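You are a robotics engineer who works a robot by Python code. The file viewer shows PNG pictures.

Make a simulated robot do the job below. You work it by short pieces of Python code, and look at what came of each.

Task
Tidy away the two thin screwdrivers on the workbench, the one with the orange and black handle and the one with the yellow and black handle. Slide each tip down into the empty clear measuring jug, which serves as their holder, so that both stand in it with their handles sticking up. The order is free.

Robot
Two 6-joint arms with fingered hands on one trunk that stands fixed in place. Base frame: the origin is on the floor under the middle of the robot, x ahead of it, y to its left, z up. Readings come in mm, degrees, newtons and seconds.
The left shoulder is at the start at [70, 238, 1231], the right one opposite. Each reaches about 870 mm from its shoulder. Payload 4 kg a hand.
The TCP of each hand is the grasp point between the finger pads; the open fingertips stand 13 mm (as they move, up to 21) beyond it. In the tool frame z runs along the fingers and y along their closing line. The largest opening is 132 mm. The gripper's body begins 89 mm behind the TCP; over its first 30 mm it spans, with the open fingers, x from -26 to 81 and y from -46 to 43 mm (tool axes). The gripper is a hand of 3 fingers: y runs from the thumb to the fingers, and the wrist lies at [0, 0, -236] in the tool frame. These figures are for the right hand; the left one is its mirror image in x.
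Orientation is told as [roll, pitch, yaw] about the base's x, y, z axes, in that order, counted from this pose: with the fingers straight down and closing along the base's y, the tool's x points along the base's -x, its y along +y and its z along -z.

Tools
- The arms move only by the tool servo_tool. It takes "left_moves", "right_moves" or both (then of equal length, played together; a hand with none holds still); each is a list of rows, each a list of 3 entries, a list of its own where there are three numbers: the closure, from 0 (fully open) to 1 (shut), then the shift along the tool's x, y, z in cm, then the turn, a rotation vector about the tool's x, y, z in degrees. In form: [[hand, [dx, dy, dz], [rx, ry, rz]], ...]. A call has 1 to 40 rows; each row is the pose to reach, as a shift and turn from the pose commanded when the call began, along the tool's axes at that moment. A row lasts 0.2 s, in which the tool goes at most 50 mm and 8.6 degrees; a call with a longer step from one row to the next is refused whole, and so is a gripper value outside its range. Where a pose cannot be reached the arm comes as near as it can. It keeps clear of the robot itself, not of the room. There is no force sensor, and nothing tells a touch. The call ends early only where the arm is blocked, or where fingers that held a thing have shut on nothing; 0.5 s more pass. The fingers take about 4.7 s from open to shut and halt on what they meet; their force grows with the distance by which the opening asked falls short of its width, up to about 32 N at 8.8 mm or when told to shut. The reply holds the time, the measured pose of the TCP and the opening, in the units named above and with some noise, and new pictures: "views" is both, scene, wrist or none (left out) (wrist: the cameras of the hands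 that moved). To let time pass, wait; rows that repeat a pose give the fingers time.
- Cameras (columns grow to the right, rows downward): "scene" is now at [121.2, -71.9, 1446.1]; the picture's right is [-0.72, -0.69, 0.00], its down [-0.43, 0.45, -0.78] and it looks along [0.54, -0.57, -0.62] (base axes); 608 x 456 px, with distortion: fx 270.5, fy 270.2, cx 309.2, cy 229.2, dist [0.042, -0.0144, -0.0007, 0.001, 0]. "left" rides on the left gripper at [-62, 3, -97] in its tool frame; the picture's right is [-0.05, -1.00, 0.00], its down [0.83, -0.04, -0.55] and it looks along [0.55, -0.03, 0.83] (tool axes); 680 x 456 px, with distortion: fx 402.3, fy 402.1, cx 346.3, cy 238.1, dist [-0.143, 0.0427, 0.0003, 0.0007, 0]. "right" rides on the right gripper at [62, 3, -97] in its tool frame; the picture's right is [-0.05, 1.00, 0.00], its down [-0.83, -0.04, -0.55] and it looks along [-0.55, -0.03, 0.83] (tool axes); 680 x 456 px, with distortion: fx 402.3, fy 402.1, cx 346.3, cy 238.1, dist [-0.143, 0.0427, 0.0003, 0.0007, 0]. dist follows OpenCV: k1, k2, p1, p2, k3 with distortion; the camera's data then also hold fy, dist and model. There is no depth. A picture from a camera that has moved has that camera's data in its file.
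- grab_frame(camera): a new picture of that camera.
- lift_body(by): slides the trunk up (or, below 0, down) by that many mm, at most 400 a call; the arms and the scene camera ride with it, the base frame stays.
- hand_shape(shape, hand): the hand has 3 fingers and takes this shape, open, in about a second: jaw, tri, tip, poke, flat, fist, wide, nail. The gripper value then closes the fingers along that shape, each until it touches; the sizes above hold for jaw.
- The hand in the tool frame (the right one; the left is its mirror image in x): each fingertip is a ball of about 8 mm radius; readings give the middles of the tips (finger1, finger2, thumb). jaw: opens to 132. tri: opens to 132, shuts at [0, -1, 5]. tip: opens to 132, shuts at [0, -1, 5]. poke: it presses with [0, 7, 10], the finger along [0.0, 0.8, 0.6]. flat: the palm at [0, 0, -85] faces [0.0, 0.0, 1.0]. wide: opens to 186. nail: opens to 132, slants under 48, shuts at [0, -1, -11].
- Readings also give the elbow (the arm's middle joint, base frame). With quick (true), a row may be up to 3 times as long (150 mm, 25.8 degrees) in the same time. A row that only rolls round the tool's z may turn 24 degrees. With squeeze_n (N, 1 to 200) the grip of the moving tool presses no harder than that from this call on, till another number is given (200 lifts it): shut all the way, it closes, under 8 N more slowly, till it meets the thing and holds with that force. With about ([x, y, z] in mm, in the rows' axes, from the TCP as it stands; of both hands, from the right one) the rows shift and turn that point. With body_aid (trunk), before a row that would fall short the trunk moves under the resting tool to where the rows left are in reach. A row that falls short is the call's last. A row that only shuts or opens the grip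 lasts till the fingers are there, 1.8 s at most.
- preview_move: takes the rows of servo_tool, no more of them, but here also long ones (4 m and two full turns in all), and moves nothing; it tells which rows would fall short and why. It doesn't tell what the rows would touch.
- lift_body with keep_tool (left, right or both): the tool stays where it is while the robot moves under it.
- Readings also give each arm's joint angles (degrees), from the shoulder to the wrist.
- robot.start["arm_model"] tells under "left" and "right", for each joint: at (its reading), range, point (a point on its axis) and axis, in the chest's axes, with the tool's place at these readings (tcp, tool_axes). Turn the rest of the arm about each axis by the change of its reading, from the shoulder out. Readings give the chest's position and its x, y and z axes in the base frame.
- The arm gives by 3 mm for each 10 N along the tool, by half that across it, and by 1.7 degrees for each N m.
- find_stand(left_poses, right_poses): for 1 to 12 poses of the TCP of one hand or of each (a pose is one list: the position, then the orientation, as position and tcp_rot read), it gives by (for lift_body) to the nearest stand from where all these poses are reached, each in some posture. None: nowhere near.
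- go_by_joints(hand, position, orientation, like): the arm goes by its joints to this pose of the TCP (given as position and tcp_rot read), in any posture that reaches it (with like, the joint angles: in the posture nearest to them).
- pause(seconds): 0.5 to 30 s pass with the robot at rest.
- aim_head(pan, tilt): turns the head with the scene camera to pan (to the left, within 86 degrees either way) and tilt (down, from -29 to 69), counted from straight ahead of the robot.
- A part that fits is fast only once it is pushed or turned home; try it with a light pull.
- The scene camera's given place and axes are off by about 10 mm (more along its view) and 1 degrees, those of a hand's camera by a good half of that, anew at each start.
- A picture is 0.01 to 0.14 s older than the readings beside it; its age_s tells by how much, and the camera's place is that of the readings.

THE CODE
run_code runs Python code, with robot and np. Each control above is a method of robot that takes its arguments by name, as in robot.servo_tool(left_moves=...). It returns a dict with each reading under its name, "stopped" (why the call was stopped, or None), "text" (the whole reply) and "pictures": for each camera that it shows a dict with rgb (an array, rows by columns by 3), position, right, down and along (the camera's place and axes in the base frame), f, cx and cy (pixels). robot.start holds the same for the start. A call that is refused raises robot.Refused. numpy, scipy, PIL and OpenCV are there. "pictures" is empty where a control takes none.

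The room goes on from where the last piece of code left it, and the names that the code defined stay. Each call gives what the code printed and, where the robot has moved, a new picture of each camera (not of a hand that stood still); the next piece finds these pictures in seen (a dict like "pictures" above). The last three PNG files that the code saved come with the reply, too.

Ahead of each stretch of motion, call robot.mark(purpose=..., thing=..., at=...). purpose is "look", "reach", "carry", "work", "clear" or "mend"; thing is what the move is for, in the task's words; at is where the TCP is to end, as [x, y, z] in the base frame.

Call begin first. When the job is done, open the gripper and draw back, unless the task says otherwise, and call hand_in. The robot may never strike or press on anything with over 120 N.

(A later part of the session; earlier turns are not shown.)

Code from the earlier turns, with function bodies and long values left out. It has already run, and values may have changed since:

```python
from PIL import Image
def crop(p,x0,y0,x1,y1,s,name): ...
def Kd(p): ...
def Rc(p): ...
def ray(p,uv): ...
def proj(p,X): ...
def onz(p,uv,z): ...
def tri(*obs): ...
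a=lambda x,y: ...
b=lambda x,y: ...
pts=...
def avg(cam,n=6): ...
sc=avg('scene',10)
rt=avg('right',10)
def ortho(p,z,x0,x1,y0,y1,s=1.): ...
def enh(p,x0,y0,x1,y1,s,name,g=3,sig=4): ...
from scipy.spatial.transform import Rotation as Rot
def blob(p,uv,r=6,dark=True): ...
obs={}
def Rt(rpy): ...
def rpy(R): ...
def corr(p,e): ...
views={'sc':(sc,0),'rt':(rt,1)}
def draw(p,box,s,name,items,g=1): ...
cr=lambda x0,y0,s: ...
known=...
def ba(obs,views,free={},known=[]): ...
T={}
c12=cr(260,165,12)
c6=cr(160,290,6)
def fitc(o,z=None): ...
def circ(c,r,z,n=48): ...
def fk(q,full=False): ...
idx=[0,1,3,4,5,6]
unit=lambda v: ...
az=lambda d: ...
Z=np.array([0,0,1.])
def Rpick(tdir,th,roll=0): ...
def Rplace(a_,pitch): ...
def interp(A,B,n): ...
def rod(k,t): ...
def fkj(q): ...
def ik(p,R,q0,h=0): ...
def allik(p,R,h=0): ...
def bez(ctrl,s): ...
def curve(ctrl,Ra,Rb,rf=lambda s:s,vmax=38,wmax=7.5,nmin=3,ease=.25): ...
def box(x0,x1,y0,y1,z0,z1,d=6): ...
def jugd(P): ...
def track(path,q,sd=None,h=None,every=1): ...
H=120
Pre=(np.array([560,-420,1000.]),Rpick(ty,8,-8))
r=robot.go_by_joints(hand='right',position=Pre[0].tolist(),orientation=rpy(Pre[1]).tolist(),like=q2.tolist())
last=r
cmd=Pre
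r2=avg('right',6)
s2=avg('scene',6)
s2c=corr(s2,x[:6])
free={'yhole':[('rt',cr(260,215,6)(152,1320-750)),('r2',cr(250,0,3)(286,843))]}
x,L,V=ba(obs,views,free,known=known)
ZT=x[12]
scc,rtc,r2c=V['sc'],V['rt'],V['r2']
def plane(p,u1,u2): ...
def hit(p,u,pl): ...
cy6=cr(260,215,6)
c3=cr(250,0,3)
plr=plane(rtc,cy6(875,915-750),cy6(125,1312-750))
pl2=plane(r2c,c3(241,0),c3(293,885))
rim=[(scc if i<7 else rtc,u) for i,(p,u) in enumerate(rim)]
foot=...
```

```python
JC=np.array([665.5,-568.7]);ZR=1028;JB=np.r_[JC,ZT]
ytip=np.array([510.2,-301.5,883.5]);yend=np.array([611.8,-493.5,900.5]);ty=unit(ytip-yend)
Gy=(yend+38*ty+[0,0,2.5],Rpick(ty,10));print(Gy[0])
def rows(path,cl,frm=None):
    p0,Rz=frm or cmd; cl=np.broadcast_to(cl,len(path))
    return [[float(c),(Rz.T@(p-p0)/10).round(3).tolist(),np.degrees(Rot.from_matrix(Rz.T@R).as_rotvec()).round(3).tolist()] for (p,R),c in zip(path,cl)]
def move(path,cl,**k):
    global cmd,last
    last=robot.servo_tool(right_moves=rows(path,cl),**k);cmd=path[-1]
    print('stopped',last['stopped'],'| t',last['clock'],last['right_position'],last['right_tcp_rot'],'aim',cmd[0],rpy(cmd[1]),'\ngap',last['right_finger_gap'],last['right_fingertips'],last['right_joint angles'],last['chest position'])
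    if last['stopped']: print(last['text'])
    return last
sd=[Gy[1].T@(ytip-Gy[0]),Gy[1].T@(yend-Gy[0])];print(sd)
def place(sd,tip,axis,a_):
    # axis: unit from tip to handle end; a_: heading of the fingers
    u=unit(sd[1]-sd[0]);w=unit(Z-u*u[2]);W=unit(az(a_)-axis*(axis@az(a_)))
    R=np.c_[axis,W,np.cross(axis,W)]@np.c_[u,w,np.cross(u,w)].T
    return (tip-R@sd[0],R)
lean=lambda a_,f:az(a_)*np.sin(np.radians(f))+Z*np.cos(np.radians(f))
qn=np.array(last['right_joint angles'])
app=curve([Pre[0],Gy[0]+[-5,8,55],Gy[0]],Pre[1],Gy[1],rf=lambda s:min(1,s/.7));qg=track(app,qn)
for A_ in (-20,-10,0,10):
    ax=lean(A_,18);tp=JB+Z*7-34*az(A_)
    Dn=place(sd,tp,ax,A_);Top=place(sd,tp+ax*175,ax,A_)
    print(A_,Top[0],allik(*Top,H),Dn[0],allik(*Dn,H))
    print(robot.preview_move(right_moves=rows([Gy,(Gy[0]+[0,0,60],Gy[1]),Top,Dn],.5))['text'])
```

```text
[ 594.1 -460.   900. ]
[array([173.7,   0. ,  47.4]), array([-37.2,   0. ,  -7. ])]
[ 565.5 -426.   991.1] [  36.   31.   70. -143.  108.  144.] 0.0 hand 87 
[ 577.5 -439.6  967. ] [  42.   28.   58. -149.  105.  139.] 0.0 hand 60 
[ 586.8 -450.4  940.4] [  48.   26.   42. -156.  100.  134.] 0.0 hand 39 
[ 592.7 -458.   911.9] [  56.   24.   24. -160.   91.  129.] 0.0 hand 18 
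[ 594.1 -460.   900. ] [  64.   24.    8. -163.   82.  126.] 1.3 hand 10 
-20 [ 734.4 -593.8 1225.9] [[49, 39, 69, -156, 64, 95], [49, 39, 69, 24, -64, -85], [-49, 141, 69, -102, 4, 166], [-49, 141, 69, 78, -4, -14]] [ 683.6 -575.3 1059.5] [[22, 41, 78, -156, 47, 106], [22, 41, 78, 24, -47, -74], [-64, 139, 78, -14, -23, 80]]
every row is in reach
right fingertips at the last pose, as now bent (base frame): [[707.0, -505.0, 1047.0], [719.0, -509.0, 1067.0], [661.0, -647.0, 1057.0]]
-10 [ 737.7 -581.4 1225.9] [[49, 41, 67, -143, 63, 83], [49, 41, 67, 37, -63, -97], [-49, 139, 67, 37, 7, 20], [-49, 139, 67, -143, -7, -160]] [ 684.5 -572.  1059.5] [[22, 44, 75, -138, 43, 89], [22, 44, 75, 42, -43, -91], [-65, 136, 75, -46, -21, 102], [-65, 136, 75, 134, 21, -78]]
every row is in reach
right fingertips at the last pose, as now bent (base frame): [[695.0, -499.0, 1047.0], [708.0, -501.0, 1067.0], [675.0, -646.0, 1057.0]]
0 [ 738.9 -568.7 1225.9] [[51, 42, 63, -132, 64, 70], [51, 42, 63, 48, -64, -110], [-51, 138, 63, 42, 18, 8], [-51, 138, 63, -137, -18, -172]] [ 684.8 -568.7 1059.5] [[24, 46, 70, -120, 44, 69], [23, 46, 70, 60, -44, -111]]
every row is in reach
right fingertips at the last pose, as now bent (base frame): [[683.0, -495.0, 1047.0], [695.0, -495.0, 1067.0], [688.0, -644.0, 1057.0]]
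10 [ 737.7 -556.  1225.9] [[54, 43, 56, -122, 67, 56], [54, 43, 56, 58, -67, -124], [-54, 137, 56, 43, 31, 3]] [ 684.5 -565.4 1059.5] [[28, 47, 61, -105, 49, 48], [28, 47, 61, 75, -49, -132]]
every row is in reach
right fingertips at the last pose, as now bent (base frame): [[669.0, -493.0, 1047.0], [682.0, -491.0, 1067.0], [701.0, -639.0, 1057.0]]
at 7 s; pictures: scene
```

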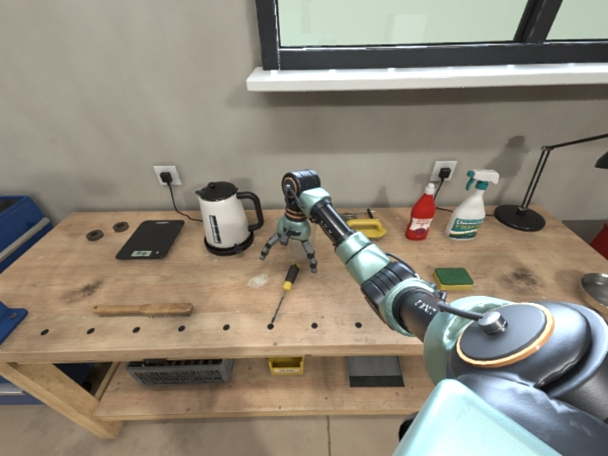

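```python
gy=yend+38*ty; Ry=Rpick(ty,8,-6)
G1=(gy-Ry[:,2]*13,Ry)
app=curve([Pre[0],G1[0]+[-8,4,50],G1[0]],Pre[1],Ry,rf=lambda s:min(1,s/.7),vmax=13);qg=track(app,qn)
n=len(app)
move(app,np.minimum(.58,np.arange(1,n+1)*.06));
```

```text
[ 561.  -421.5  998.5] [  35.   32.   74. -141.  109.  146.] 0.0 hand 94 
[ 563.9 -425.8  993.7] [  35.   31.   72. -142.  108.  145.] 0.0 hand 89 
[ 568.7 -432.6  985.4] [  36.   31.   69. -143.  107.  143.] 0.0 hand 79 
[ 573.6 -439.6  975.7] [  38.   30.   65. -144.  105.  141.] 0.0 hand 67 
[ 578.3 -445.8  965.4] [  39.   30.   61. -146.  103.  139.] 0.0 hand 56 
[ 582.5 -451.2  954.4] [  41.   29.   56. -147.  101.  137.] 0.0 hand 46 
[ 586.3 -455.7  942.9] [  42.   29.   52. -149.   99.  136.] 0.0 hand 39 
[ 589.6 -459.1  930.8] [  44.   28.   47. -150.   96.  134.] 0.0 hand 33 
[ 592.1 -461.2  919.5] [  45.   28.   43. -151.   94.  132.] 0.0 hand 28 
[ 593.4 -462.   912.7] [  46.   27.   41. -152.   92.  132.] 0.0 hand 22 
[ 593.7 -462.2  910.3] [  46.   27.   40. -152.   91.  131.] 0.0 hand 20 
stopped None | t 9.4 [594.2, -462.7, 910.6] [6.2, 8.1, -61.4] aim [ 593.7 -462.2  910.3] [  6.1   8.  -61.3] 
gap 48.7 [[12.1, 34.1, 5.4], [-11.8, 34.0, 5.2], [0.0, -30.8, 3.6]] [44.3, 27.6, 0.0, 43.2, -150.7, 92.7, 132.4] [3.7, -1.0, 1351.3]
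at 9 s; pictures: scene, right
```

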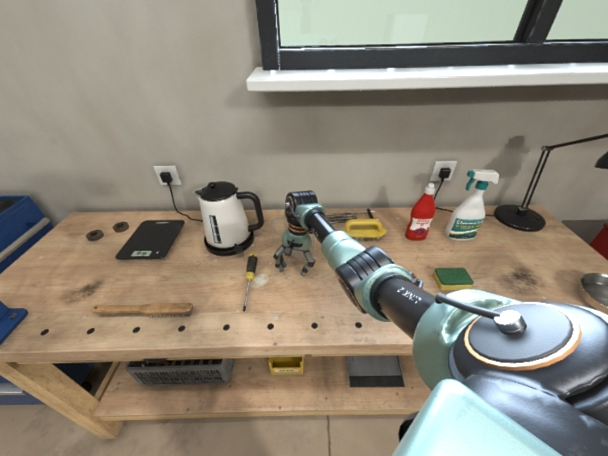

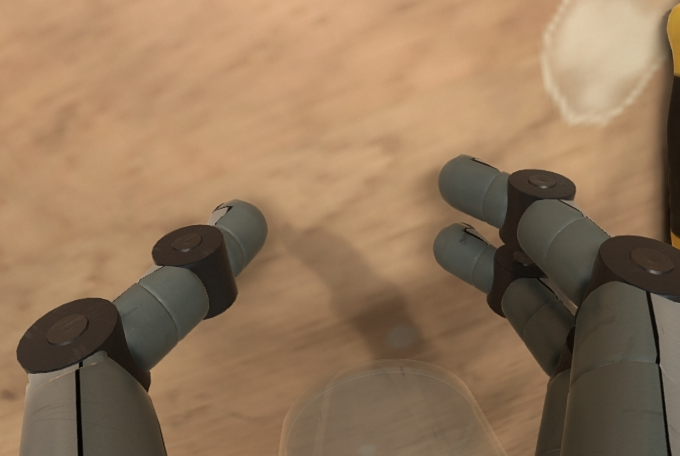

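```python
r3=avg('right',4);s3=avg('scene',8)
print(np.abs(r3['rgb'].astype(float)-seen['right']['rgb'])[:250,640:].mean(),np.abs(r3['rgb'].astype(float)-seen['right']['rgb'])[:250,:40].mean())
r3c=corr(r3,x[6:12]);s3c=corr(s3,x[:6])
enh(s3,190,170,350,340,6,'a.png',1.3)
Image.fromarray(np.hstack([ortho(V['s2'],895,450,900,-650,-200,1.6),ortho(s3c,895,450,900,-650,-200,1.6)])).save('b.png')
enh(r3,480,0,680,280,4,'c.png',1.3);print(last['text'])
```

```text
7.8645 9.928366666666667
clock: 9.4
left_position: [659.0, 235.9, 1363.7]
left_tcp_rot: [0.2, 0.2, 0.1]
left_finger_gap: 132.0
left_shape: jaw
left_fingertips: [[-12.9, 73.6, 4.8], [11.7, 74.5, 5.8], [0.1, -75.1, 4.2]]
left_joint angles: [112.6, -0.1, 0.0, 1.3, 0.0, -113.9, 90.0]
left_elbow: [357.4, 236.8, 1499.4]
right_position: [594.2, -462.7, 910.6]
right_tcp_rot: [6.2, 8.1, -61.4]
right_finger_gap: 48.7
right_shape: jaw
right_fingertips: [[12.1, 34.1, 5.4], [-11.8, 34.0, 5.2], [0.0, -30.8, 3.6]]
right_joint angles: [44.3, 27.6, 0.0, 43.2, -150.7, 92.7, 132.4]
right_elbow: [290.2, -385.2, 1168.4]
right joints allow a turn about the tool's z of: [40.0, -300.0]
trunk travel left (down, up): [-796.0, 144.0]
chest position: [3.7, -1.0, 1351.3]
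chest axes: [[1.0, 0.0, -0.0035], [0.0, 1.0, 0.0008], [0.0035, -0.0008, 1.0]]
head pan, tilt: [-46.1, 38.2]
at 10 s; pictures: a.png, b.png, c.png
```

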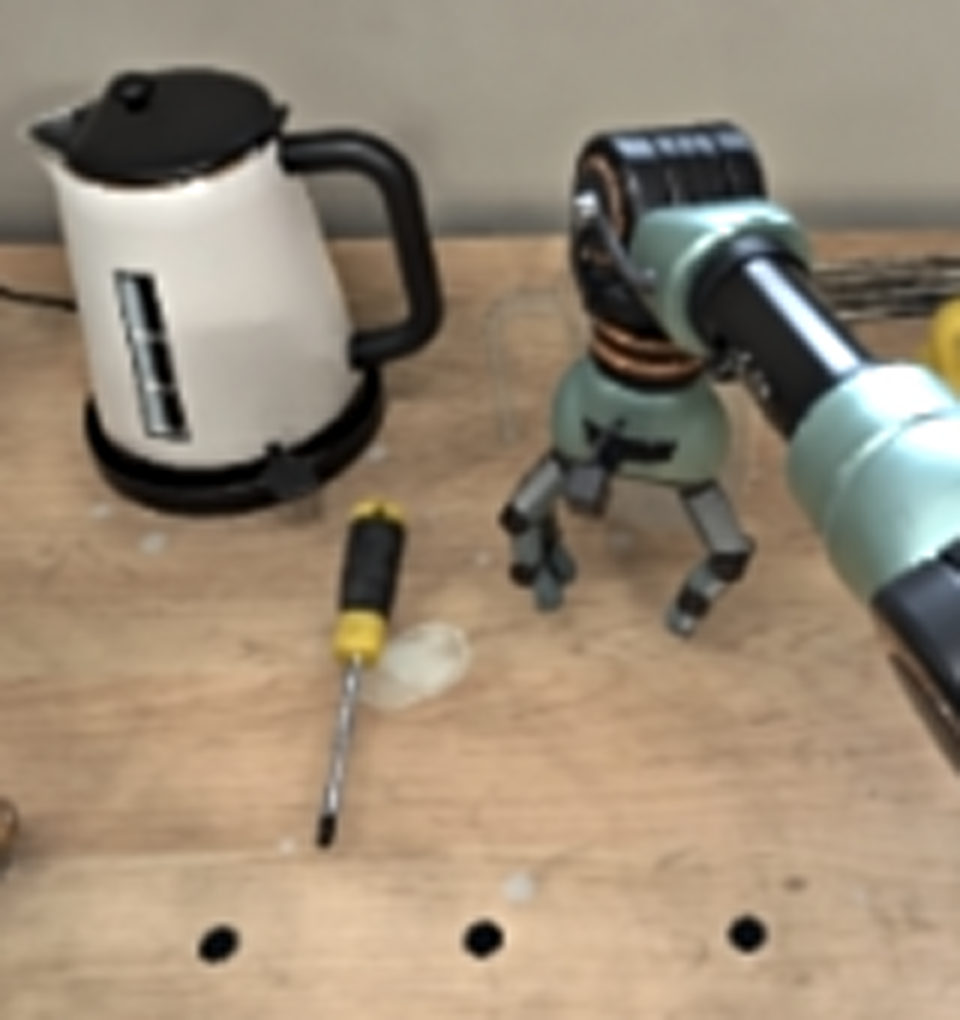

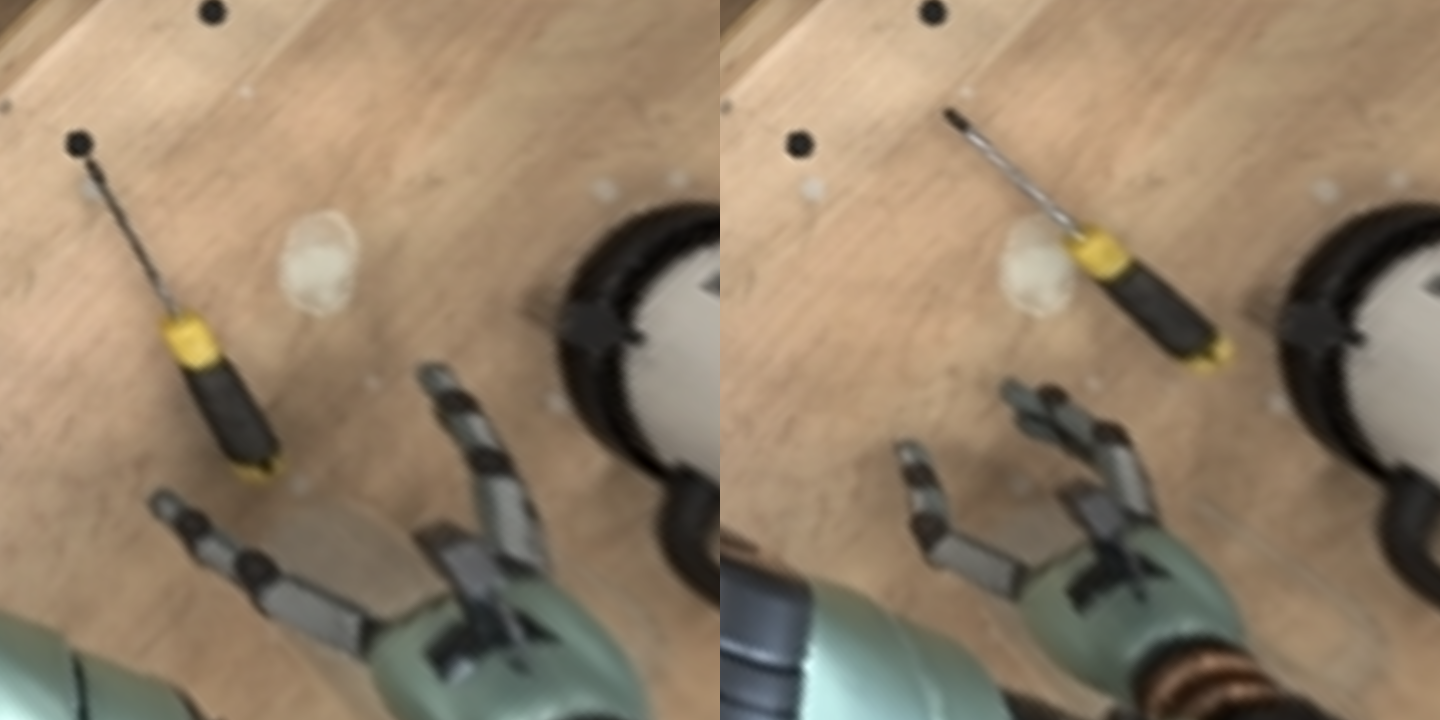

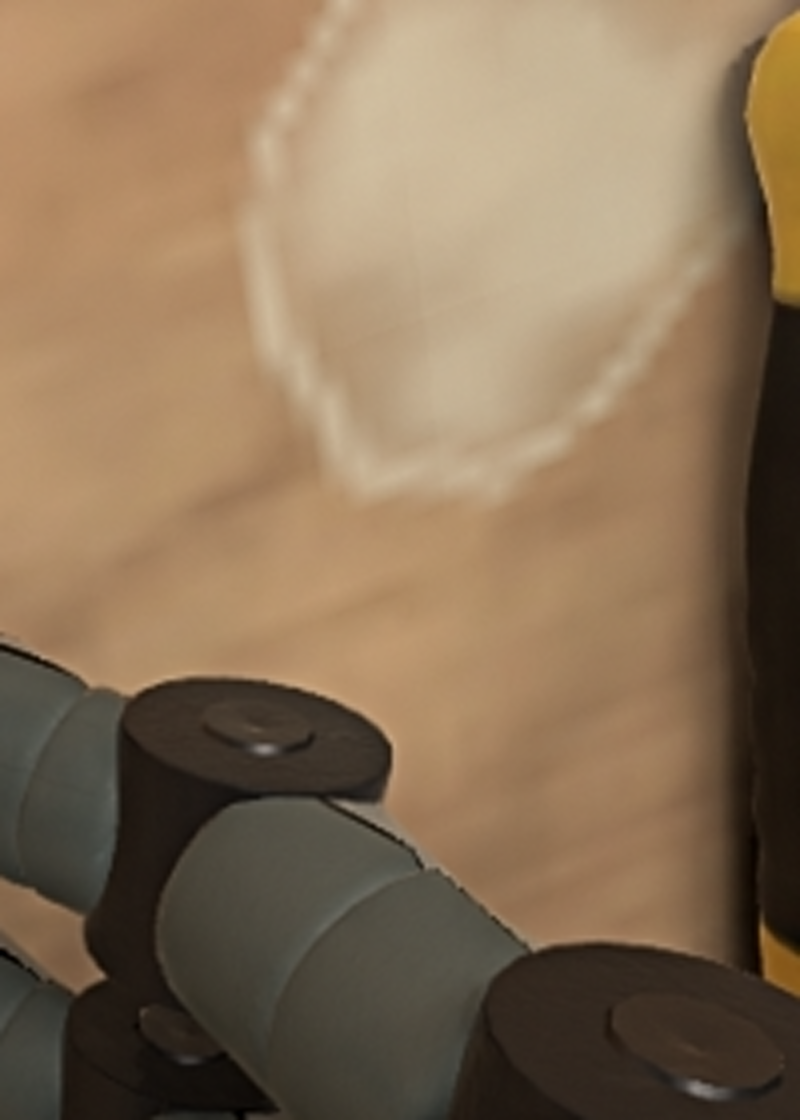

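```python
c=cr(190,170,6)
ytip=onz(s3c,c(324,847),883.5);yn=onz(s3c,c(357,657),892.5);ym=onz(s3c,c(372,563),897.5);ym2=onz(s3c,c(378,520),899.5)
print(ytip,yn,ym,ym2,np.linalg.norm(yn-ytip))
# tangent rays from the hand camera
c4=cr(480,0,4)
for u,rad,z in [(c4(746,110),13,893),(c4(745,520),15.6,896.5),(c4(759,915),16,899.5)]:
    o,v=ray(r3c,u);ax=unit(ym2-ytip);n=unit(np.cross(v,ax));print('dist to axis',abs(n@(ytip-o)),'expected',rad)
print('stain check',onz(r3c,c4(420,495),ZT),onz(r2c,(484,184),ZT))
enh(sc,170,135,330,245,7,'a.png',1.5);enh(rt,260,350,410,456,7,'b.png',1.5)
print('kettle base',fitc([(s3c,c(*u)) for u in [(85,425),(110,480),(210,513),(330,485),(383,405)]],890))
ty=unit(ytip-ym2);yend=ytip-218*ty;gy=yend+40*ty;print(gy,yend)
to=unit(T['otip']-T['oend']);go=np.r_[(T['oend']+35*to)[:2],900]
for h in (-40,0,40):
    print('h',h)
    for th,ro in [(-5,-13),(-10,-13),(-14,-13),(-10,-8)]:
        R=Rpick(ty,th,ro);print('  y',th,ro,[q for q in allik(gy-4*R[:,2],R,h) if q[4]>0 and q[1]<90])
    for th,ro in [(10,0),(10,8),(10,13),(0,8),(5,13)]:
        R=Rpick(to,th,ro);print('  o',th,ro,[q for q in allik(go,R,h) if q[4]>0 and q[1]<90],[q for q in allik(go+60*Z,R,h) if q[4]>0 and q[1]<90])
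```

```text
[ 598.6 -272.2  883.5] [ 677.  -349.4  892.5] [ 723.  -393.7  897.5] [ 746.5 -415.5  899.5] 110.39058739692578
dist to axis 14.420838567508472 expected 13
dist to axis 17.36673267983087 expected 15.6
dist to axis 18.526967779190528 expected 16
stain check [ 666.7 -400.1  880.4] [ 667.  -401.   880.4]
kettle base (array([ 895.9, -418.6,   91.1, 1020. ]), array([ 2.9, -3.4, -1.3,  4.5, -2.7]))
[ 726.1 -395.7  897.3] [ 754.7 -423.4  900.4]
h -40
  y -5 -13 []
  y -10 -13 []
  y -14 -13 []
  y -10 -8 []
  o 10 0 [] []
  o 10 8 [] []
  o 10 13 [] []
  o 0 8 [] []
  o 5 13 [] []
h 0
  y -5 -13 []
  y -10 -13 []
  y -14 -13 []
  y -10 -8 []
  o 10 0 [] []
  o 10 8 [] []
  o 10 13 [] []
  o 0 8 [] []
  o 5 13 [] []
h 40
  y -5 -13 []
  y -10 -13 []
  y -14 -13 []
  y -10 -8 []
  o 10 0 [] []
  o 10 8 [[-20, 85, 68, -86, 83, 132]] []
  o 10 13 [[-4, 75, 66, -105, 96, 133]] []
  o 0 8 [] []
  o 5 13 [] []
at 10 s; pictures: a.png, b.png
```

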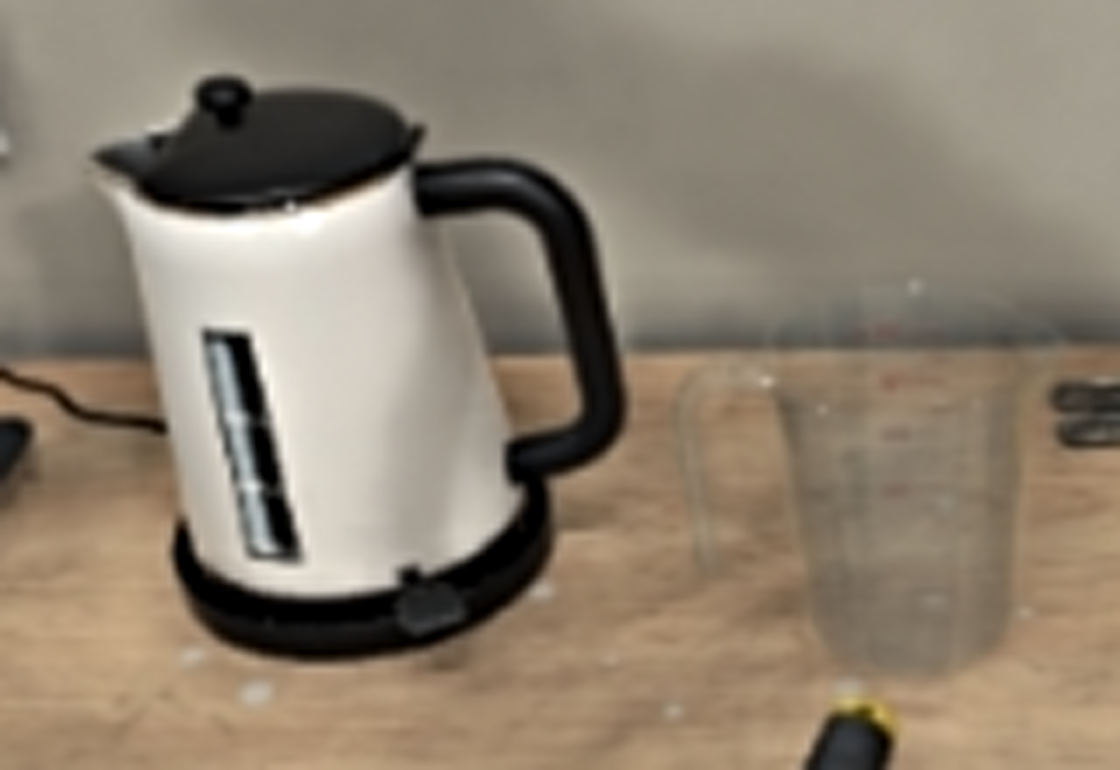

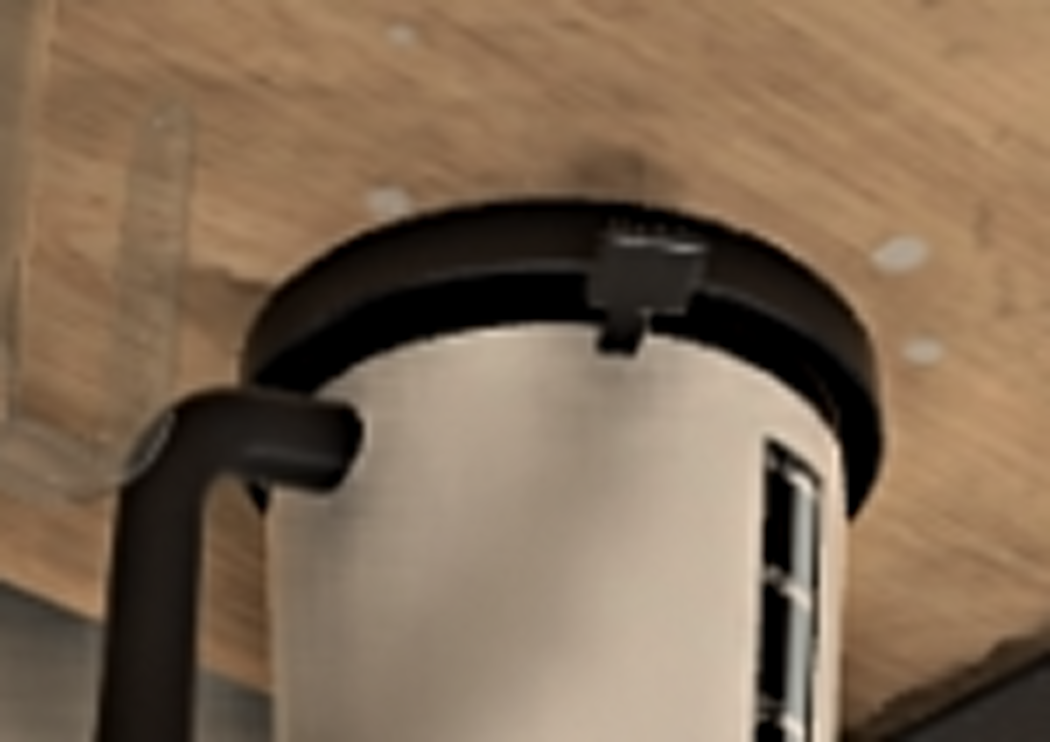

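```python
ca=cr(170,135,7);cb=cr(260,350,7)
print('switch',tri((scc,ca(440,628)),(rtc,cb(657,240))),'jug handle end',tri((scc,ca(708,578)),(rtc,cb(168,105))),'top',tri((scc,ca(697,378)),(rtc,cb(135,465))),'kettle handle',tri((scc,ca(605,430)),(rtc,cb(175,445))))
qn=np.array(last['right_joint angles'])
for h in (-60,0,40,80,120):
    print('h',h)
    for th,ro in [(-5,-20),(-10,-13),(-10,-20),(-15,-15),(-15,-20),(-20,-20)]:
        R=Rpick(ty,th,ro);q,e=ik(gy-4*R[:,2],R,qn,h);print('  y',th,ro,q[idx].round(),round(e,1),allik(gy-4*R[:,2],R,h))
```

```text
switch (array([ 779.2, -387.2,  917.8]), [0.6, 0.6]) jug handle end (array([ 735.4, -503.3,  906.2]), [0.8, 0.8]) top (array([ 710. , -493.2, 1023.8]), [3.2, 3.2]) kettle handle (array([ 810.4, -507.9,  953. ]), [0.0, 0.0])
h -60
  y -5 -20 [  65.   20.   38. -156.   90.  121.] 0.0 [[65, 20, 38, -156, 90, 121], [65, 20, 38, 24, -90, -59]]
  y -10 -13 [  64.   17.   43. -164.   92.  123.] 13.3 [[64, 17, 43, 14, -92, -57]]
  y -10 -20 [  59.   20.   50. -157.   91.  124.] 0.0 [[59, 20, 50, -157, 91, 124], [59, 20, 50, 23, -91, -56]]
  y -15 -15 [  57.   17.   54. -164.   91.  126.] 11.1 [[57, 17, 54, 14, -91, -54]]
  y -15 -20 [  54.   20.   58. -160.   90.  127.] 0.0 [[54, 20, 58, -160, 90, 127], [54, 20, 58, 20, -90, -53]]
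  y -20 -20 [  50.   19.   65. -163.   88.  130.] 0.0 [[50, 19, 65, -163, 88, 130], [50, 19, 65, 17, -88, -50]]
h 0
  y -5 -20 [  63.   20.   32. -156.   82.  118.] 0.0 [[63, 20, 32, -156, 82, 118], [63, 20, 32, 24, -82, -62]]
  y -10 -13 [  61.   16.   38. -164.   84.  122.] 11.1 [[61, 16, 38, 14, -84, -58]]
  y -10 -20 [  55.   19.   45. -157.   83.  123.] 0.0 [[55, 19, 45, -157, 83, 123], [55, 19, 45, 23, -83, -57]]
  y -15 -15 [  53.   17.   50. -164.   84.  125.] 9.5 [[53, 17, 50, 14, -84, -55]]
  y -15 -20 [  50.   19.   54. -160.   82.  126.] 0.0 [[50, 19, 54, -160, 82, 126], [50, 19, 54, 20, -82, -54]]
  y -20 -20 [  46.   18.   61. -163.   80.  129.] 0.0 [[46, 18, 61, -163, 80, 129], [46, 18, 61, 17, -80, -51]]
h 40
  y -5 -20 [  64.   19.   21. -156.   74.  115.] 0.0 [[64, 19, 21, -156, 74, 115], [64, 19, 21, 24, -74, -65]]
  y -10 -13 [  60.   16.   31. -164.   77.  121.] 11.3 [[60, 16, 31, 14, -77, -59]]
  y -10 -20 [  54.   19.   39. -157.   77.  121.] 0.0 [[54, 19, 39, -157, 77, 121], [54, 19, 39, 23, -77, -59]]
  y -15 -15 [  52.   16.   45. -164.   78.  124.] 9.5 [[52, 16, 45, 14, -78, -56]]
  y -15 -20 [  49.   18.   49. -160.   76.  124.] 0.0 [[49, 18, 49, -160, 76, 124], [49, 18, 49, 20, -76, -56]]
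  y -20 -20 [  44.   17.   57. -163.   74.  128.] 0.0 [[44, 17, 57, -163, 74, 128], [44, 17, 57, 17, -74, -52]]
h 80
  y -5 -20 [  71.   18.    2. -156.   62.  109.] 11.2 []
  y -10 -13 [  67.   15.   11. -164.   64.  118.] 15.1 [[67, 15, 11, 13, -64, -62]]
  y -10 -20 [  56.   18.   30. -157.   69.  118.] 0.0 [[56, 18, 30, -157, 69, 118], [56, 18, 30, 23, -69, -62]]
  y -15 -15 [  52.   16.   38. -164.   70.  123.] 10.0 [[52, 16, 38, 14, -70, -57]]
  y -15 -20 [  49.   17.   42. -159.   69.  122.] 0.0 [[49, 17, 43, -159, 69, 122], [49, 17, 43, 21, -69, -58]]
  y -20 -20 [  44.   17.   51. -163.   68.  126.] 0.0 [[44, 17, 51, -163, 68, 126], [44, 17, 51, 17, -68, -54]]
h 120
  y -5 -20 [  65.   17.    6. -155.   60.  109.] 27.9 []
  y -10 -13 [  64.   15.    9. -164.   60.  117.] 21.1 []
  y -10 -20 [  61.   17.   13. -157.   58.  113.] 35.5 []
  y -15 -15 [  56.   15.   24. -164.   60.  121.] 10.5 [[56, 15, 24, 14, -60, -59]]
  y -15 -20 [  51.   16.   31. -159.   61.  119.] 0.0 [[51, 16, 32, -159, 61, 119], [51, 16, 32, 21, -61, -61]]
  y -20 -20 [  44.   16.   42. -163.   60.  124.] 0.0 [[44, 16, 42, -163, 60, 124], [44, 16, 42, 17, -60, -56]]
at 10 s; pictures: none, as the robot has not moved
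```

```python
Rn=Rt(last['right_tcp_rot']);pn=np.array(last['right_position'])
def intool(p,u,xx):
    o,v=ray(p,u);o=Rn.T@(o-pn);v=Rn.T@v;return o+v*(xx-o[0])/v[0]
for n_,u,xx in [('f1 dip',(541,180),22),('edge',(575,187),22),('f1 pip',(650,259),23),('edge',(601,250),23),('th dip',(188,243),10),('th pip',(66,330),11),('edge',(18,355),11)]: print(n_,intool(r3c,u,xx))
sw=np.array([onz(rtc,cb(*u),z) for u,z in [((612,238),918),((706,245),918),((688,312),922),((588,302),922)]]);print(sw)
SW=np.array([(sw[0]*(1-s)+sw[1]*s)*(1-t)+(sw[3]*(1-s)+sw[2]*s)*t for s in np.linspace(0,1,7) for t in np.linspace(0,1,7)])
def fingers(gap):
    d=(gap-48.7)/2;out=[]
    for x_,sg,o in [(12,1,0),(-12,1,0),(0,-1,-2)]:
        ch=[(x_,sg*(34+d+o),5,8.5),(x_,sg*(47+d*.9+o),-12,13),(x_,sg*(62+d*.6+o),-40,14),(x_,sg*36,-85,13)]
        for A,B in zip(ch,ch[1:]): out+=list(np.linspace(A,B,7))
    return np.array(out)
BODY=np.r_[box(-28,28,-46,46,-138,-85),box(28,88,-22,25,-135,-89),box(-34,34,-34,34,-240,-138,12)]
def jugdv(P):
    r=np.linalg.norm(P[:,:2]-JC,axis=1);A=np.array([48,ZT]);B=np.array([58,ZR]);Q=np.c_[r,P[:,2]]
    t=np.clip((Q-A)@(B-A)/((B-A)@(B-A)),0,1);d=np.linalg.norm(Q-A-t[:,None]*(B-A),axis=1)
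    E=np.r_[[np.r_[JC,ZR]+70*az(-132)],np.linspace([735,-503,906],[735,-503,1012],12),np.linspace([735,-503,1015],[707,-528,1015],5)]
    return np.minimum(d,np.linalg.norm(P[:,None]-E,axis=2).min(1)-7)
def ketd(P):
    r=np.linalg.norm(P[:,:2]-[896,-419],axis=1)-np.interp(P[:,2],[880,905,915,1090],[95,95,84,65])
    r=np.maximum(r,P[:,2]-1125)
    E=np.linspace([810,-508,945],[815,-503,1075],14)
    return np.minimum(np.minimum(r,np.linalg.norm(P[:,None]-SW,axis=2).min(1)),np.linalg.norm(P[:,None]-E,axis=2).min(1)-13)
def track(path,q,sd=None,h=None,gap=48,other=None):
    F=np.r_[fingers(gap),np.c_[BODY,np.zeros(len(BODY))]]
    for i,(p,R) in enumerate(path):
        q,e=ik(p,R,q,H if h is None else h); s='';W=F[:,:3]@R.T+p
        s='jug %.0f ket %.0f tab %.1f'%((jugdv(W)-F[:,3]).min(),(ketd(W)-F[:,3]).min(),(W[:,2]-F[:,3]).min()-ZT)
        rad=np.r_[np.full(22,3),np.full(18,16)]
        if other is not None:
            O=np.linspace(other[0],other[1],43)[:40];s+=' oth %.0f'%(np.linalg.norm(W[:,None]-O,axis=2)-rad-F[:,3:]).min()
        if sd is not None:
            W=(np.linspace(sd[0],sd[1],43)@R.T+p)[:40]; s+=f' | tip {W[0]} jug {(jugdv(W)-rad).min():.0f} ket {(ketd(W)-rad).min():.0f}'
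            if other is not None: s+=' oth %.0f'%(np.linalg.norm(W[:,None]-O,axis=2)-rad-rad[:,None]).min()
        print(p,q[idx].round(),round(e,1),s)
    return q
for h,th,ro in [(60,-8,-18),(70,-8,-19),(70,-10,-18),(80,-10,-19)]:
    R=Rpick(ty,th,ro);g=yend+44*ty-7*R[:,2];print(h,th,ro);track([(g,R),(g+[-10,0,50],R)],qn,h=h)
    for t2,r2_ in [(15,0),(15,8),(15,13),(10,13)]:
        R=Rpick(to,t2,r2_);print('    o',t2,r2_,[[q for q in allik(go+dz,R,h) if q[4]>0 and q[1]<90] for dz in (0*Z,[10,5,45],[60,25,90])])
```

```text
f1 dip [ 22.   47.2 -14.7]
edge [ 22.   53.6 -18.6]
f1 pip [ 23.   53.2 -46.8]
edge [ 23.   45.9 -43.7]
th dip [ 10.  -38.  -16.5]
th pip [ 11.  -53.4 -46.6]
edge [ 11.  -59.9 -52.9]
[[ 778.5 -398.3  918. ]
 [ 782.8 -375.3  918. ]
 [ 805.1 -380.7  922. ]
 [ 799.3 -405.5  922. ]]
60 -8 -18
[ 721.  -393.8  903.6] [  58.   18.   31. -159.   75.  119.] 0.0 jug 49 ket 16 tab 0.2
[ 711.  -393.8  953.6] [  54.   19.   47. -157.   86.  123.] 0.0 jug 54 ket 49 tab 50.2
    o 15 0 [[[-10, 77, 58, -88, 87, 122]], [], [[12, 74, 62, -100, 105, 130]]]
    o 15 8 [[[3, 70, 57, -107, 98, 125]], [[2, 75, 61, -101, 101, 129]], []]
    o 15 13 [[[9, 66, 56, -118, 104, 125]], [[10, 69, 60, -114, 108, 129]], []]
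    o 10 13 [[[-1, 71, 64, -110, 97, 132]], [[-2, 77, 68, -104, 99, 135]], []]
70 -8 -19
[ 721.  -393.9  903.5] [  57.   18.   30. -157.   73.  118.] 0.0 jug 47 ket 17 tab -0.4
[ 711.  -393.9  953.5] [  53.   20.   46. -156.   84.  122.] 0.0 jug 53 ket 50 tab 49.6
    o 15 0 [[[-7, 74, 57, -91, 88, 121]], [[-17, 85, 62, -78, 85, 124]], [[12, 73, 62, -101, 104, 130]]]
    o 15 8 [[[4, 68, 56, -109, 98, 124]], [[3, 73, 61, -103, 101, 128]], [[23, 65, 59, -120, 115, 129]]]
    o 15 13 [[[10, 64, 54, -119, 103, 125]], [[10, 68, 59, -115, 108, 128]], []]
    o 10 13 [[[0, 69, 63, -112, 97, 131]], [[-1, 75, 67, -106, 99, 134]], [[21, 65, 65, -124, 115, 133]]]
70 -10 -18
[ 720.9 -393.6  903.5] [  55.   17.   35. -159.   73.  120.] 0.0 jug 52 ket 17 tab 0.2
[ 710.9 -393.6  953.5] [  52.   19.   49. -158.   84.  124.] 0.0 jug 56 ket 49 tab 50.2
    o 15 0 [[[-7, 74, 57, -91, 88, 121]], [[-17, 85, 62, -78, 85, 124]], [[12, 73, 62, -101, 104, 130]]]
    o 15 8 [[[4, 68, 56, -109, 98, 124]], [[3, 73, 61, -103, 101, 128]], [[23, 65, 59, -120, 115, 129]]]
    o 15 13 [[[10, 64, 54, -119, 103, 125]], [[10, 68, 59, -115, 108, 128]], []]
    o 10 13 [[[0, 69, 63, -112, 97, 131]], [[-1, 75, 67, -106, 99, 134]], [[21, 65, 65, -124, 115, 133]]]
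80 -10 -19
[ 720.8 -393.7  903.5] [  54.   18.   34. -158.   71.  119.] 0.0 jug 51 ket 17 tab -0.4
[ 710.8 -393.7  953.5] [  51.   19.   49. -157.   82.  123.] 0.0 jug 55 ket 50 tab 49.6
    o 15 0 [[[-5, 72, 56, -94, 89, 120]], [[-12, 81, 61, -84, 87, 124]], [[12, 72, 61, -102, 104, 129]]]
    o 15 8 [[[5, 66, 54, -111, 98, 123]], [[4, 71, 60, -105, 101, 127]], [[23, 64, 59, -120, 114, 129]]]
    o 15 13 [[[11, 63, 53, -121, 103, 124]], [[11, 67, 58, -117, 107, 127]], []]
    o 10 13 [[[1, 67, 62, -114, 96, 130]], [[0, 73, 66, -109, 99, 133]], [[20, 64, 65, -125, 114, 133]]]
at 10 s; pictures: none, as the robot has not moved
```

```python
Ry=Rpick(ty,-9,-17);g=yend+42*ty-8.5*Ry[:,2]
Pre2=(g+[-14,-8,90],Ry)
path=curve([cmd[0],cmd[0]+[-5,15,70],Pre2[0]+[-50,-15,0],Pre2[0]],cmd[1],Ry,vmax=32)
track(path,qn,other=(ytip,yend))
pv=robot.preview_move(right_moves=rows(path,.58))['text'];print(pv)
assert 'every row' in pv
robot.mark(purpose='mend',thing='screwdriver with the yellow and black handle',at=g.round().tolist())
move(path,.58)
if not last['stopped']:
    last=robot.lift_body(by=-50);H=70;cmd=(cmd[0]-50*Z,cmd[1]);print(last['right_position'],last['right_tcp_rot'],last['chest position'],cmd[0])
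```

```text
[ 593.5 -460.6  917.4] [  44.   27.   44. -151.   93.  132.] 0.0 jug 29 ket 129 tab 20.0 oth 73
[ 596.1 -454.7  938. ] [  42.   28.   52. -149.   96.  133.] 0.0 jug 38 ket 134 tab 39.8 oth 79
[ 608.6 -444.5  961.8] [  41.   28.   58. -150.   97.  133.] 0.0 jug 47 ket 132 tab 62.4 oth 83
[ 629.2 -433.2  978.4] [  43.   26.   59. -151.   96.  132.] 0.0 jug 51 ket 123 tab 78.0 oth 80
[ 654.  -422.2  988.4] [  46.   24.   56. -154.   93.  129.] 0.0 jug 52 ket 109 tab 87.1 oth 78
[ 680.6 -412.1  993.6] [  49.   22.   52. -156.   89.  126.] 0.0 jug 48 ket 94 tab 91.4 oth 77
[ 701.1 -405.3  995.1] [  52.   20.   47. -158.   85.  123.] 0.0 jug 49 ket 77 tab 92.4 oth 75
[ 708.  -403.1  995.2] [  53.   20.   46. -158.   83.  122.] 0.0 jug 50 ket 72 tab 92.3 oth 72
every row is in reach
right fingertips at the last pose, as now bent (base frame): [[725.0, -370.0, 999.0], [741.0, -387.0, 1003.0], [685.0, -427.0, 981.0]]
stopped None | t 11.7 [708.0, -402.2, 995.0] [17.0, -8.4, -46.6] aim [ 708.  -403.1  995.2] [ 17.2  -8.6 -46.7] 
gap 55.8 [[12.4, 35.0, 4.6], [-11.3, 35.2, 5.9], [-0.1, -36.4, 4.4]] [51.9, 19.8, 0.0, 48.0, -158.1, 84.8, 122.4] [5.6, -0.3, 1350.1]
[707.3, -404.0, 945.5] [17.1, -8.5, -46.7] [4.2, -0.4, 1301.0] [ 708.  -403.1  945.2]
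at 13 s; pictures: scene, right, left
```

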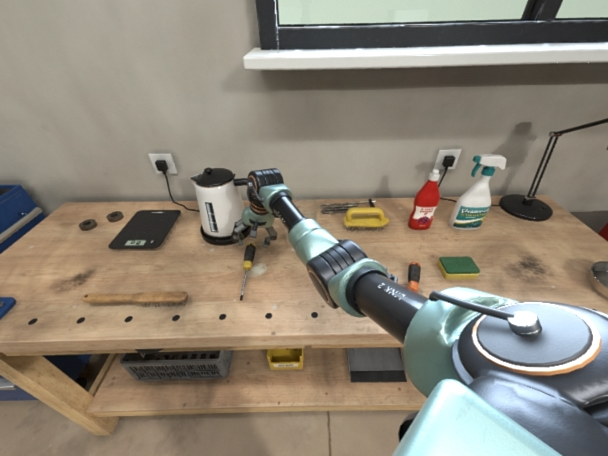

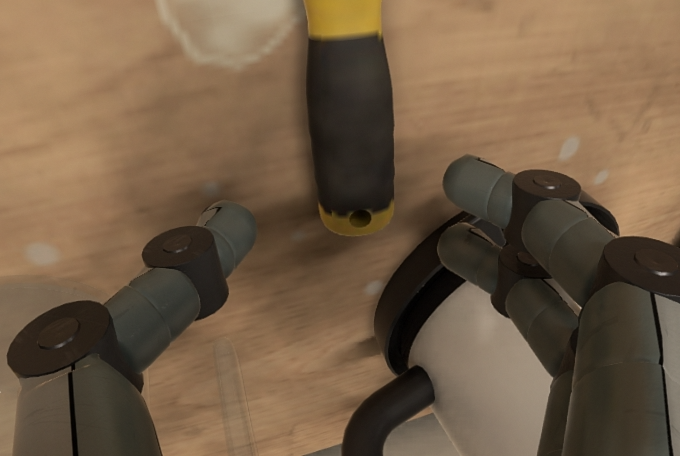

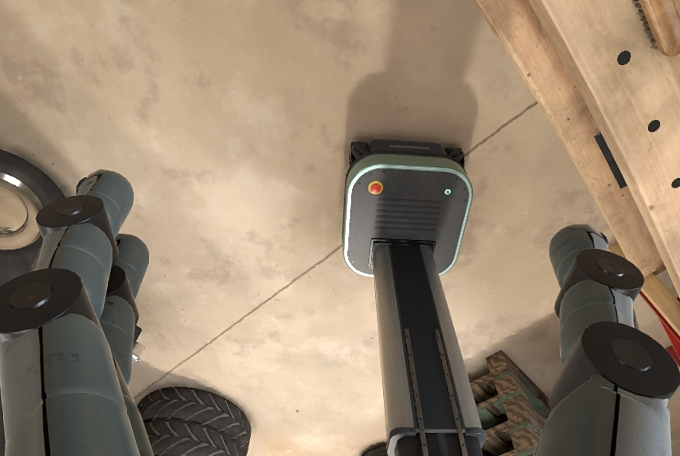

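```python
r4=avg('right',4);r4c=corr(r4,x[6:12])
def edges(p,row,x0,x1):
    im=p['rgbf'][row-1:row+2].mean(0);d=np.linalg.norm(np.diff(im,axis=0),axis=1)
    out=[]
    for xx in (x0,x1):
        i=xx-7+np.argmax(d[xx-7:xx+8]);w=d[i-1:i+2];out.append(i+.5+(w[2]-w[0])/w.sum())
    return out
cs=[]
for row,x0,x1,z in [(10,306,382,894),(80,307,390,896),(120,308,393,897.3),(170,314,394,898.8),(205,318,394,899.6)]:
    e=edges(r4,row,x0,x1);o,v1=ray(r4c,(e[0],row));_,v2=ray(r4c,(e[1],row));v=unit(v1+v2);t=(z-o[2])/v[2]
    cs.append(o+v*t);print(e,cs[-1],'r',t*np.sin(np.arccos(v1@v2)/2),'off',Ry.T@(cs[-1]-yend-ty*(ty@(cs[-1]-yend))))
print('end',onz(r4c,(358,236),903),yend,'hole',onz(r4c,(360,218),912))
print('spots',onz(r4c,blob(r4,(41,254),18,False),ZT),L['p1'],onz(r4c,blob(r4,(569,149),15,False),ZT),L['s3'],onz(r4c,(211,188),ZT),L['s5'])
```

```text
[np.float64(305.58389630168676), np.float64(380.43750885874033)] [ 686.5 -358.9  894. ] r 12.008805918403961 off [-0.1 -0.8 -1.2]
[np.float64(305.71148620545864), np.float64(390.6529480814934)] [ 703.  -374.9  896. ] r 14.814675056882791 off [-0.1 -0.8 -1.4]
[np.float64(307.8186362981796), np.float64(393.4840192180127)] [ 713.5 -385.4  897.3] r 15.771433240394007 off [-0.2 -1.  -1.6]
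[np.float64(313.7285690754652), np.float64(394.2605656981468)] [ 728.7 -400.2  898.8] r 16.044944627031168 off [-0.1 -1.1 -1.5]
[np.float64(317.8394307792187), np.float64(389.41193902492523)] [ 740.1 -412.8  899.6] r 15.183082263593546 off [-0.2 -2.3 -1.3]
end [ 751.2 -423.2  903. ] [ 754.7 -423.4  900.4] hole [ 737.1 -411.7  912. ]
spots [ 646.4 -510.8  880.4] [ 647.1 -511.2] [ 840.2 -323.5  880.4] [ 842.4 -322.9] [ 692.6 -445.6  880.4] [ 692.9 -446.5]
at 13 s; pictures: none, as the robot has not moved
```

```python
gc=np.array([723.3,-394.4,897.]);ytip=np.array([598.3,-272.6,883.5]);ty=unit(ytip-gc);yend=ytip-217*ty
Gy=(gc-8*Ry[:,2],Ry)
path=curve([cmd[0],Gy[0]-25*Ry[:,2],Gy[0]],cmd[1],Ry,vmax=13)
qn=np.array(last['right_joint angles']);track(path,qn,other=(ytip,yend),gap=46)
robot.mark(purpose='reach',thing='screwdriver with the yellow and black handle',at=Gy[0].round().tolist())
move(path+[Gy],list(np.linspace(.59,.64,len(path)))+[1],squeeze_n=20);
```

```text
[ 709.2 -401.9  941. ] [  53.   19.   44. -159.   83.  122.] 0.0 jug 47 ket 41 tab 38.4 oth 27
[ 712.5 -399.2  930.3] [  54.   19.   41. -159.   80.  121.] 0.0 jug 48 ket 33 tab 27.7 oth 19
[ 715.9 -397.2  919.6] [  55.   18.   38. -160.   78.  120.] 0.0 jug 49 ket 26 tab 17.0 oth 12
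[ 719.4 -395.7  908.9] [  56.   18.   33. -160.   75.  119.] 0.0 jug 50 ket 19 tab 6.3 oth 7
[ 720.8 -395.2  904.6] [  57.   17.   31. -160.   73.  119.] 0.0 jug 50 ket 17 tab 2.0 oth 6
stopped None | t 16.2 [720.1, -394.9, 903.7] [17.0, -8.5, -46.5] aim [ 720.8 -395.2  904.6] [ 17.2  -8.6 -46.7] 
gap 26.8 [[12.1, 20.7, 5.3], [-11.9, 22.1, 4.5], [0.1, -21.0, 3.9]] [55.3, 17.6, 0.0, 35.0, -159.9, 75.3, 119.9] [6.3, -1.7, 1301.4]
at 16 s; pictures: scene, right
```

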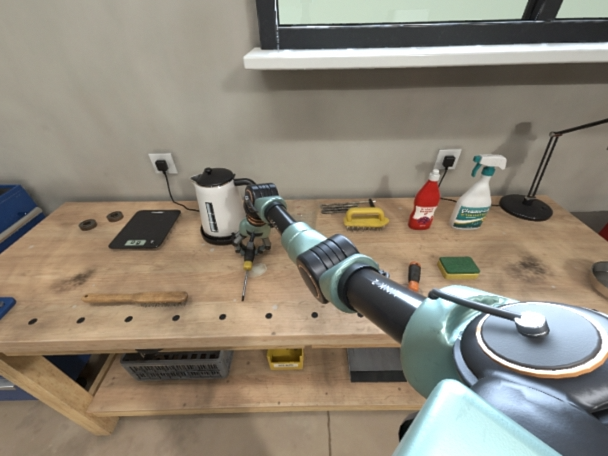

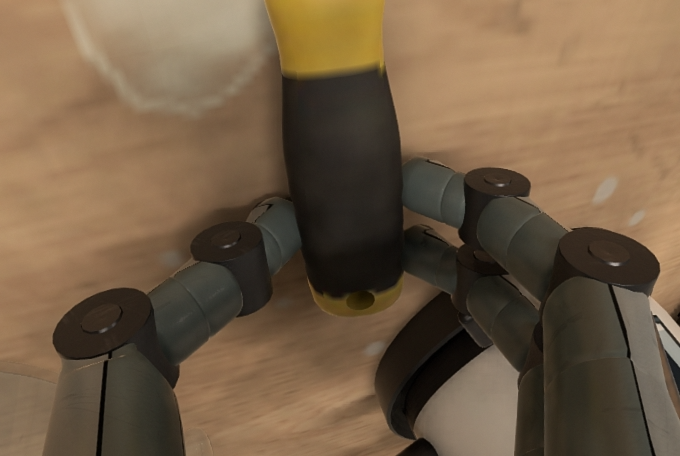

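```python
held0=seen['right']
pm,Rm=np.array(last['right_position']),Rt(last['right_tcp_rot'])
sd=[Rm.T@(ytip-pm),Rm.T@(yend-pm)];print(sd)
qn=np.array(last['right_joint angles'])
A_=0;ax=lean(A_,18);tp=JB+Z*8-33*az(A_)
Dn=place(sd,tp,ax,A_);Top=place(sd,tp+ax*172-8*az(A_),ax,A_)
sm=lambda a_,b_:(lambda s:(lambda t:t*t*(3-2*t))(np.clip((s-a_)/(b_-a_),0,1)))
path=curve([cmd[0],cmd[0]+[-15,5,130],[700,-420,Top[0][2]+35],Top[0]],cmd[1],Top[1],rf=sm(.05,1),vmax=36,wmax=7.5,ease=.2)
q=track(path,qn,sd,gap=28);print()
track(interp(Top,Dn,6),q,sd,gap=48)
print(robot.preview_move(right_moves=rows(path+[Dn],1))['text'])
```

```text
[array([173.6,  -2.4,  -6.5]), array([-42.6,   1.2,  10.7])]
[ 720.2 -395.   909.6] [  57.   17.   33. -160.   74.  119.] 0.0 jug 50 ket 22 tab 9.6 | tip [ 598.9 -272.3  889. ] jug 67 ket 25
[ 718.6 -394.7  924.6] [  56.   18.   37. -160.   78.  121.] 0.0 jug 52 ket 29 tab 24.6 | tip [ 597.3 -272.   904.1] jug 68 ket 25
[ 716.3 -394.9  949.6] [  54.   18.   44. -160.   83.  122.] 0.0 jug 55 ket 44 tab 49.6 | tip [ 594.5 -273.   926.9] jug 67 ket 35
[ 713.5 -396.5  983.7] [  52.   19.   54. -159.   87.  123.] 0.0 jug 60 ket 73 tab 83.7 | tip [ 590.5 -278.   952.1] jug 66 ket 61
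[ 711.3 -399.8 1017.8] [  49.   21.   63. -159.   90.  122.] 0.0 jug 55 ket 81 tab 117.6 | tip [ 587.  -287.3  972.1] jug 63 ket 72
[ 709.6 -404.9 1051.5] [  47.   22.   72. -158.   90.  121.] 0.0 jug 61 ket 88 tab 151.5 | tip [ 585.5 -301.1  988.3] jug 68 ket 77
[ 708.5 -411.4 1082.1] [  45.   24.   79. -157.   89.  119.] 0.0 jug 74 ket 93 tab 182.5 | tip [ 586.7 -318.1 1000.7] jug 83 ket 82
[ 708.  -419.2 1109.2] [  43.   27.   84. -156.   87.  116.] 0.0 jug 88 ket 95 tab 210.3 | tip [ 590.6 -337.3 1010.7] jug 101 ket 83
[ 707.8 -428.4 1133.8] [  42.   29.   88. -154.   83.  114.] 0.0 jug 104 ket 96 tab 235.7 | tip [ 597.1 -358.7 1019.4] jug 108 ket 85
[ 708.1 -439.3 1156.4] [  40.   33.   91. -151.   78.  111.] 0.0 jug 121 ket 98 tab 257.8 | tip [ 606.1 -382.5 1027.7] jug 106 ket 87
[ 709.  -452.7 1177.1] [  38.   37.   93. -147.   72.  108.] 0.0 jug 138 ket 100 tab 265.9 | tip [ 617.5 -409.1 1035.9] jug 99 ket 89
[ 710.5 -469.5 1195.9] [  36.   41.   93. -143.   64.  104.] 0.0 jug 141 ket 102 tab 272.9 | tip [ 631.3 -439.4 1044.1] jug 74 ket 93
[ 713.1 -492.7 1212.2] [  34.   46.   91. -137.   55.   98.] 0.0 jug 136 ket 107 tab 278.3 | tip [ 647.8 -476.  1052. ] jug 41 ket 100
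[ 717.5 -524.7 1222.2] [  33.   49.   86. -128.   46.   88.] 0.0 jug 133 ket 116 tab 280.0 | tip [ 664.8 -519.3 1056.7] jug 27 ket 113
[ 721.2 -549.6 1222.6] [  34.   50.   80. -122.   42.   80.] 0.0 jug 130 ket 125 tab 277.6 | tip [ 673.4 -548.2 1055.5] jug 42 ket 116
[ 723.6 -564.4 1220.4] [  35.   51.   77. -118.   42.   75.] 0.0 jug 125 ket 131 tab 274.8 | tip [ 676.8 -563.8 1053.1] jug 49 ket 118
[ 724.4 -569.2 1219.4] [  36.   51.   76. -117.   41.   74.] 0.0 jug 123 ket 134 tab 273.7 | tip [ 677.7 -568.7 1052. ] jug 49 ket 119

[ 716.9 -569.2 1192.1] [  31.   52.   77. -115.   37.   74.] 0.0 jug 97 ket 124 tab 246.5 | tip [ 670.1 -568.7 1024.7] jug 46 ket 111
[ 709.3 -569.2 1164.9] [  26.   52.   78. -113.   33.   73.] 0.0 jug 72 ket 112 tab 219.2 | tip [ 662.6 -568.7  997.5] jug 45 ket 109
[ 701.8 -569.2 1137.6] [  22.   53.   78. -110.   30.   71.] 0.0 jug 46 ket 105 tab 191.9 | tip [ 655.1 -568.7  970.2] jug 41 ket 108
[ 694.3 -569.2 1110.3] [  18.   53.   78. -107.   26.   68.] 0.0 jug 27 ket 104 tab 164.7 | tip [ 647.6 -568.7  942.9] jug 31 ket 106
[ 686.7 -569.2 1083.1] [  15.   52.   77. -103.   23.   64.] 0.0 jug 25 ket 105 tab 137.4 | tip [ 640.  -568.7  915.7] jug 22 ket 105
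[ 679.2 -569.2 1055.8] [ 13.  51.  76. -98.  20.  57.] 0.0 jug 9 ket 110 tab 110.2 | tip [ 632.5 -568.7  888.4] jug 13 ket 108
every row is in reach
right fingertips at the last pose, as now bent (base frame): [[681.0, -548.0, 1043.0], [687.0, -548.0, 1066.0], [683.0, -590.0, 1054.0]]
at 16 s; pictures: scene
```

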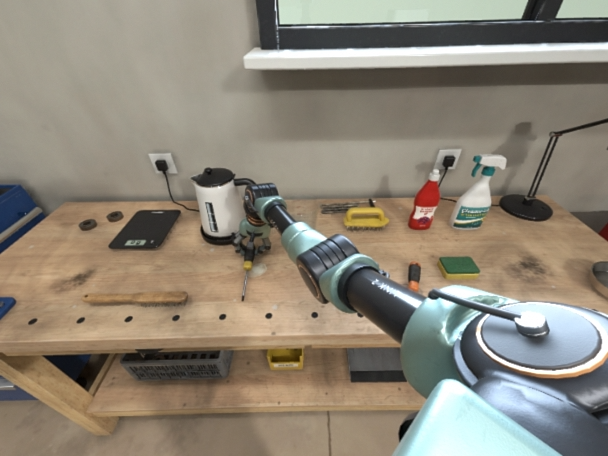

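```python
Top=place(sd,tp+ax*180-12*az(A_),ax,A_)
path=curve([cmd[0],cmd[0]+[-15,5,130],[700,-420,Top[0][2]+35],Top[0]],cmd[1],Top[1],rf=sm(.05,1),vmax=36,wmax=7.5,ease=.2)
robot.mark(purpose='carry',thing='screwdriver with the yellow and black handle',at=Dn[0].round().tolist())
move(path,1)
def check(box_=(230,120,400,270),s=6):
    global s5,r5,s5c,r5c,pm,Rm
    s5=avg('scene',6);r5=avg('right',4);s5c=corr(s5,x[:6]);r5c=corr(r5,x[6:12])
    pm,Rm=np.array(last['right_position']),Rt(last['right_tcp_rot'])
    W=np.linspace(sd[0],sd[1],6)@Rm.T+pm;J=np.r_[circ(JC,58.6,ZR,24),circ(JC,49,ZT+2,24)]
    draw(s5,box_,s,'a.png',[(proj(s5c,W),(255,0,0)),(proj(s5c,J),(0,255,0))],1.8)
check()
```

```text
stopped None | t 20.7 [723.4, -568.2, 1226.4] [4.9, -76.5, -5.1] aim [ 722.8 -569.2 1227. ] [  4.  -76.5  -4.1] 
gap 27.2 [[12.1, 20.7, 5.3], [-12.0, 20.9, 4.8], [0.1, -21.0, 3.9]] [35.5, 52.0, 0.0, 77.5, -117.8, 42.1, 76.6] [4.2, -0.2, 1299.9]
at 21 s; pictures: scene, right, a.png
```

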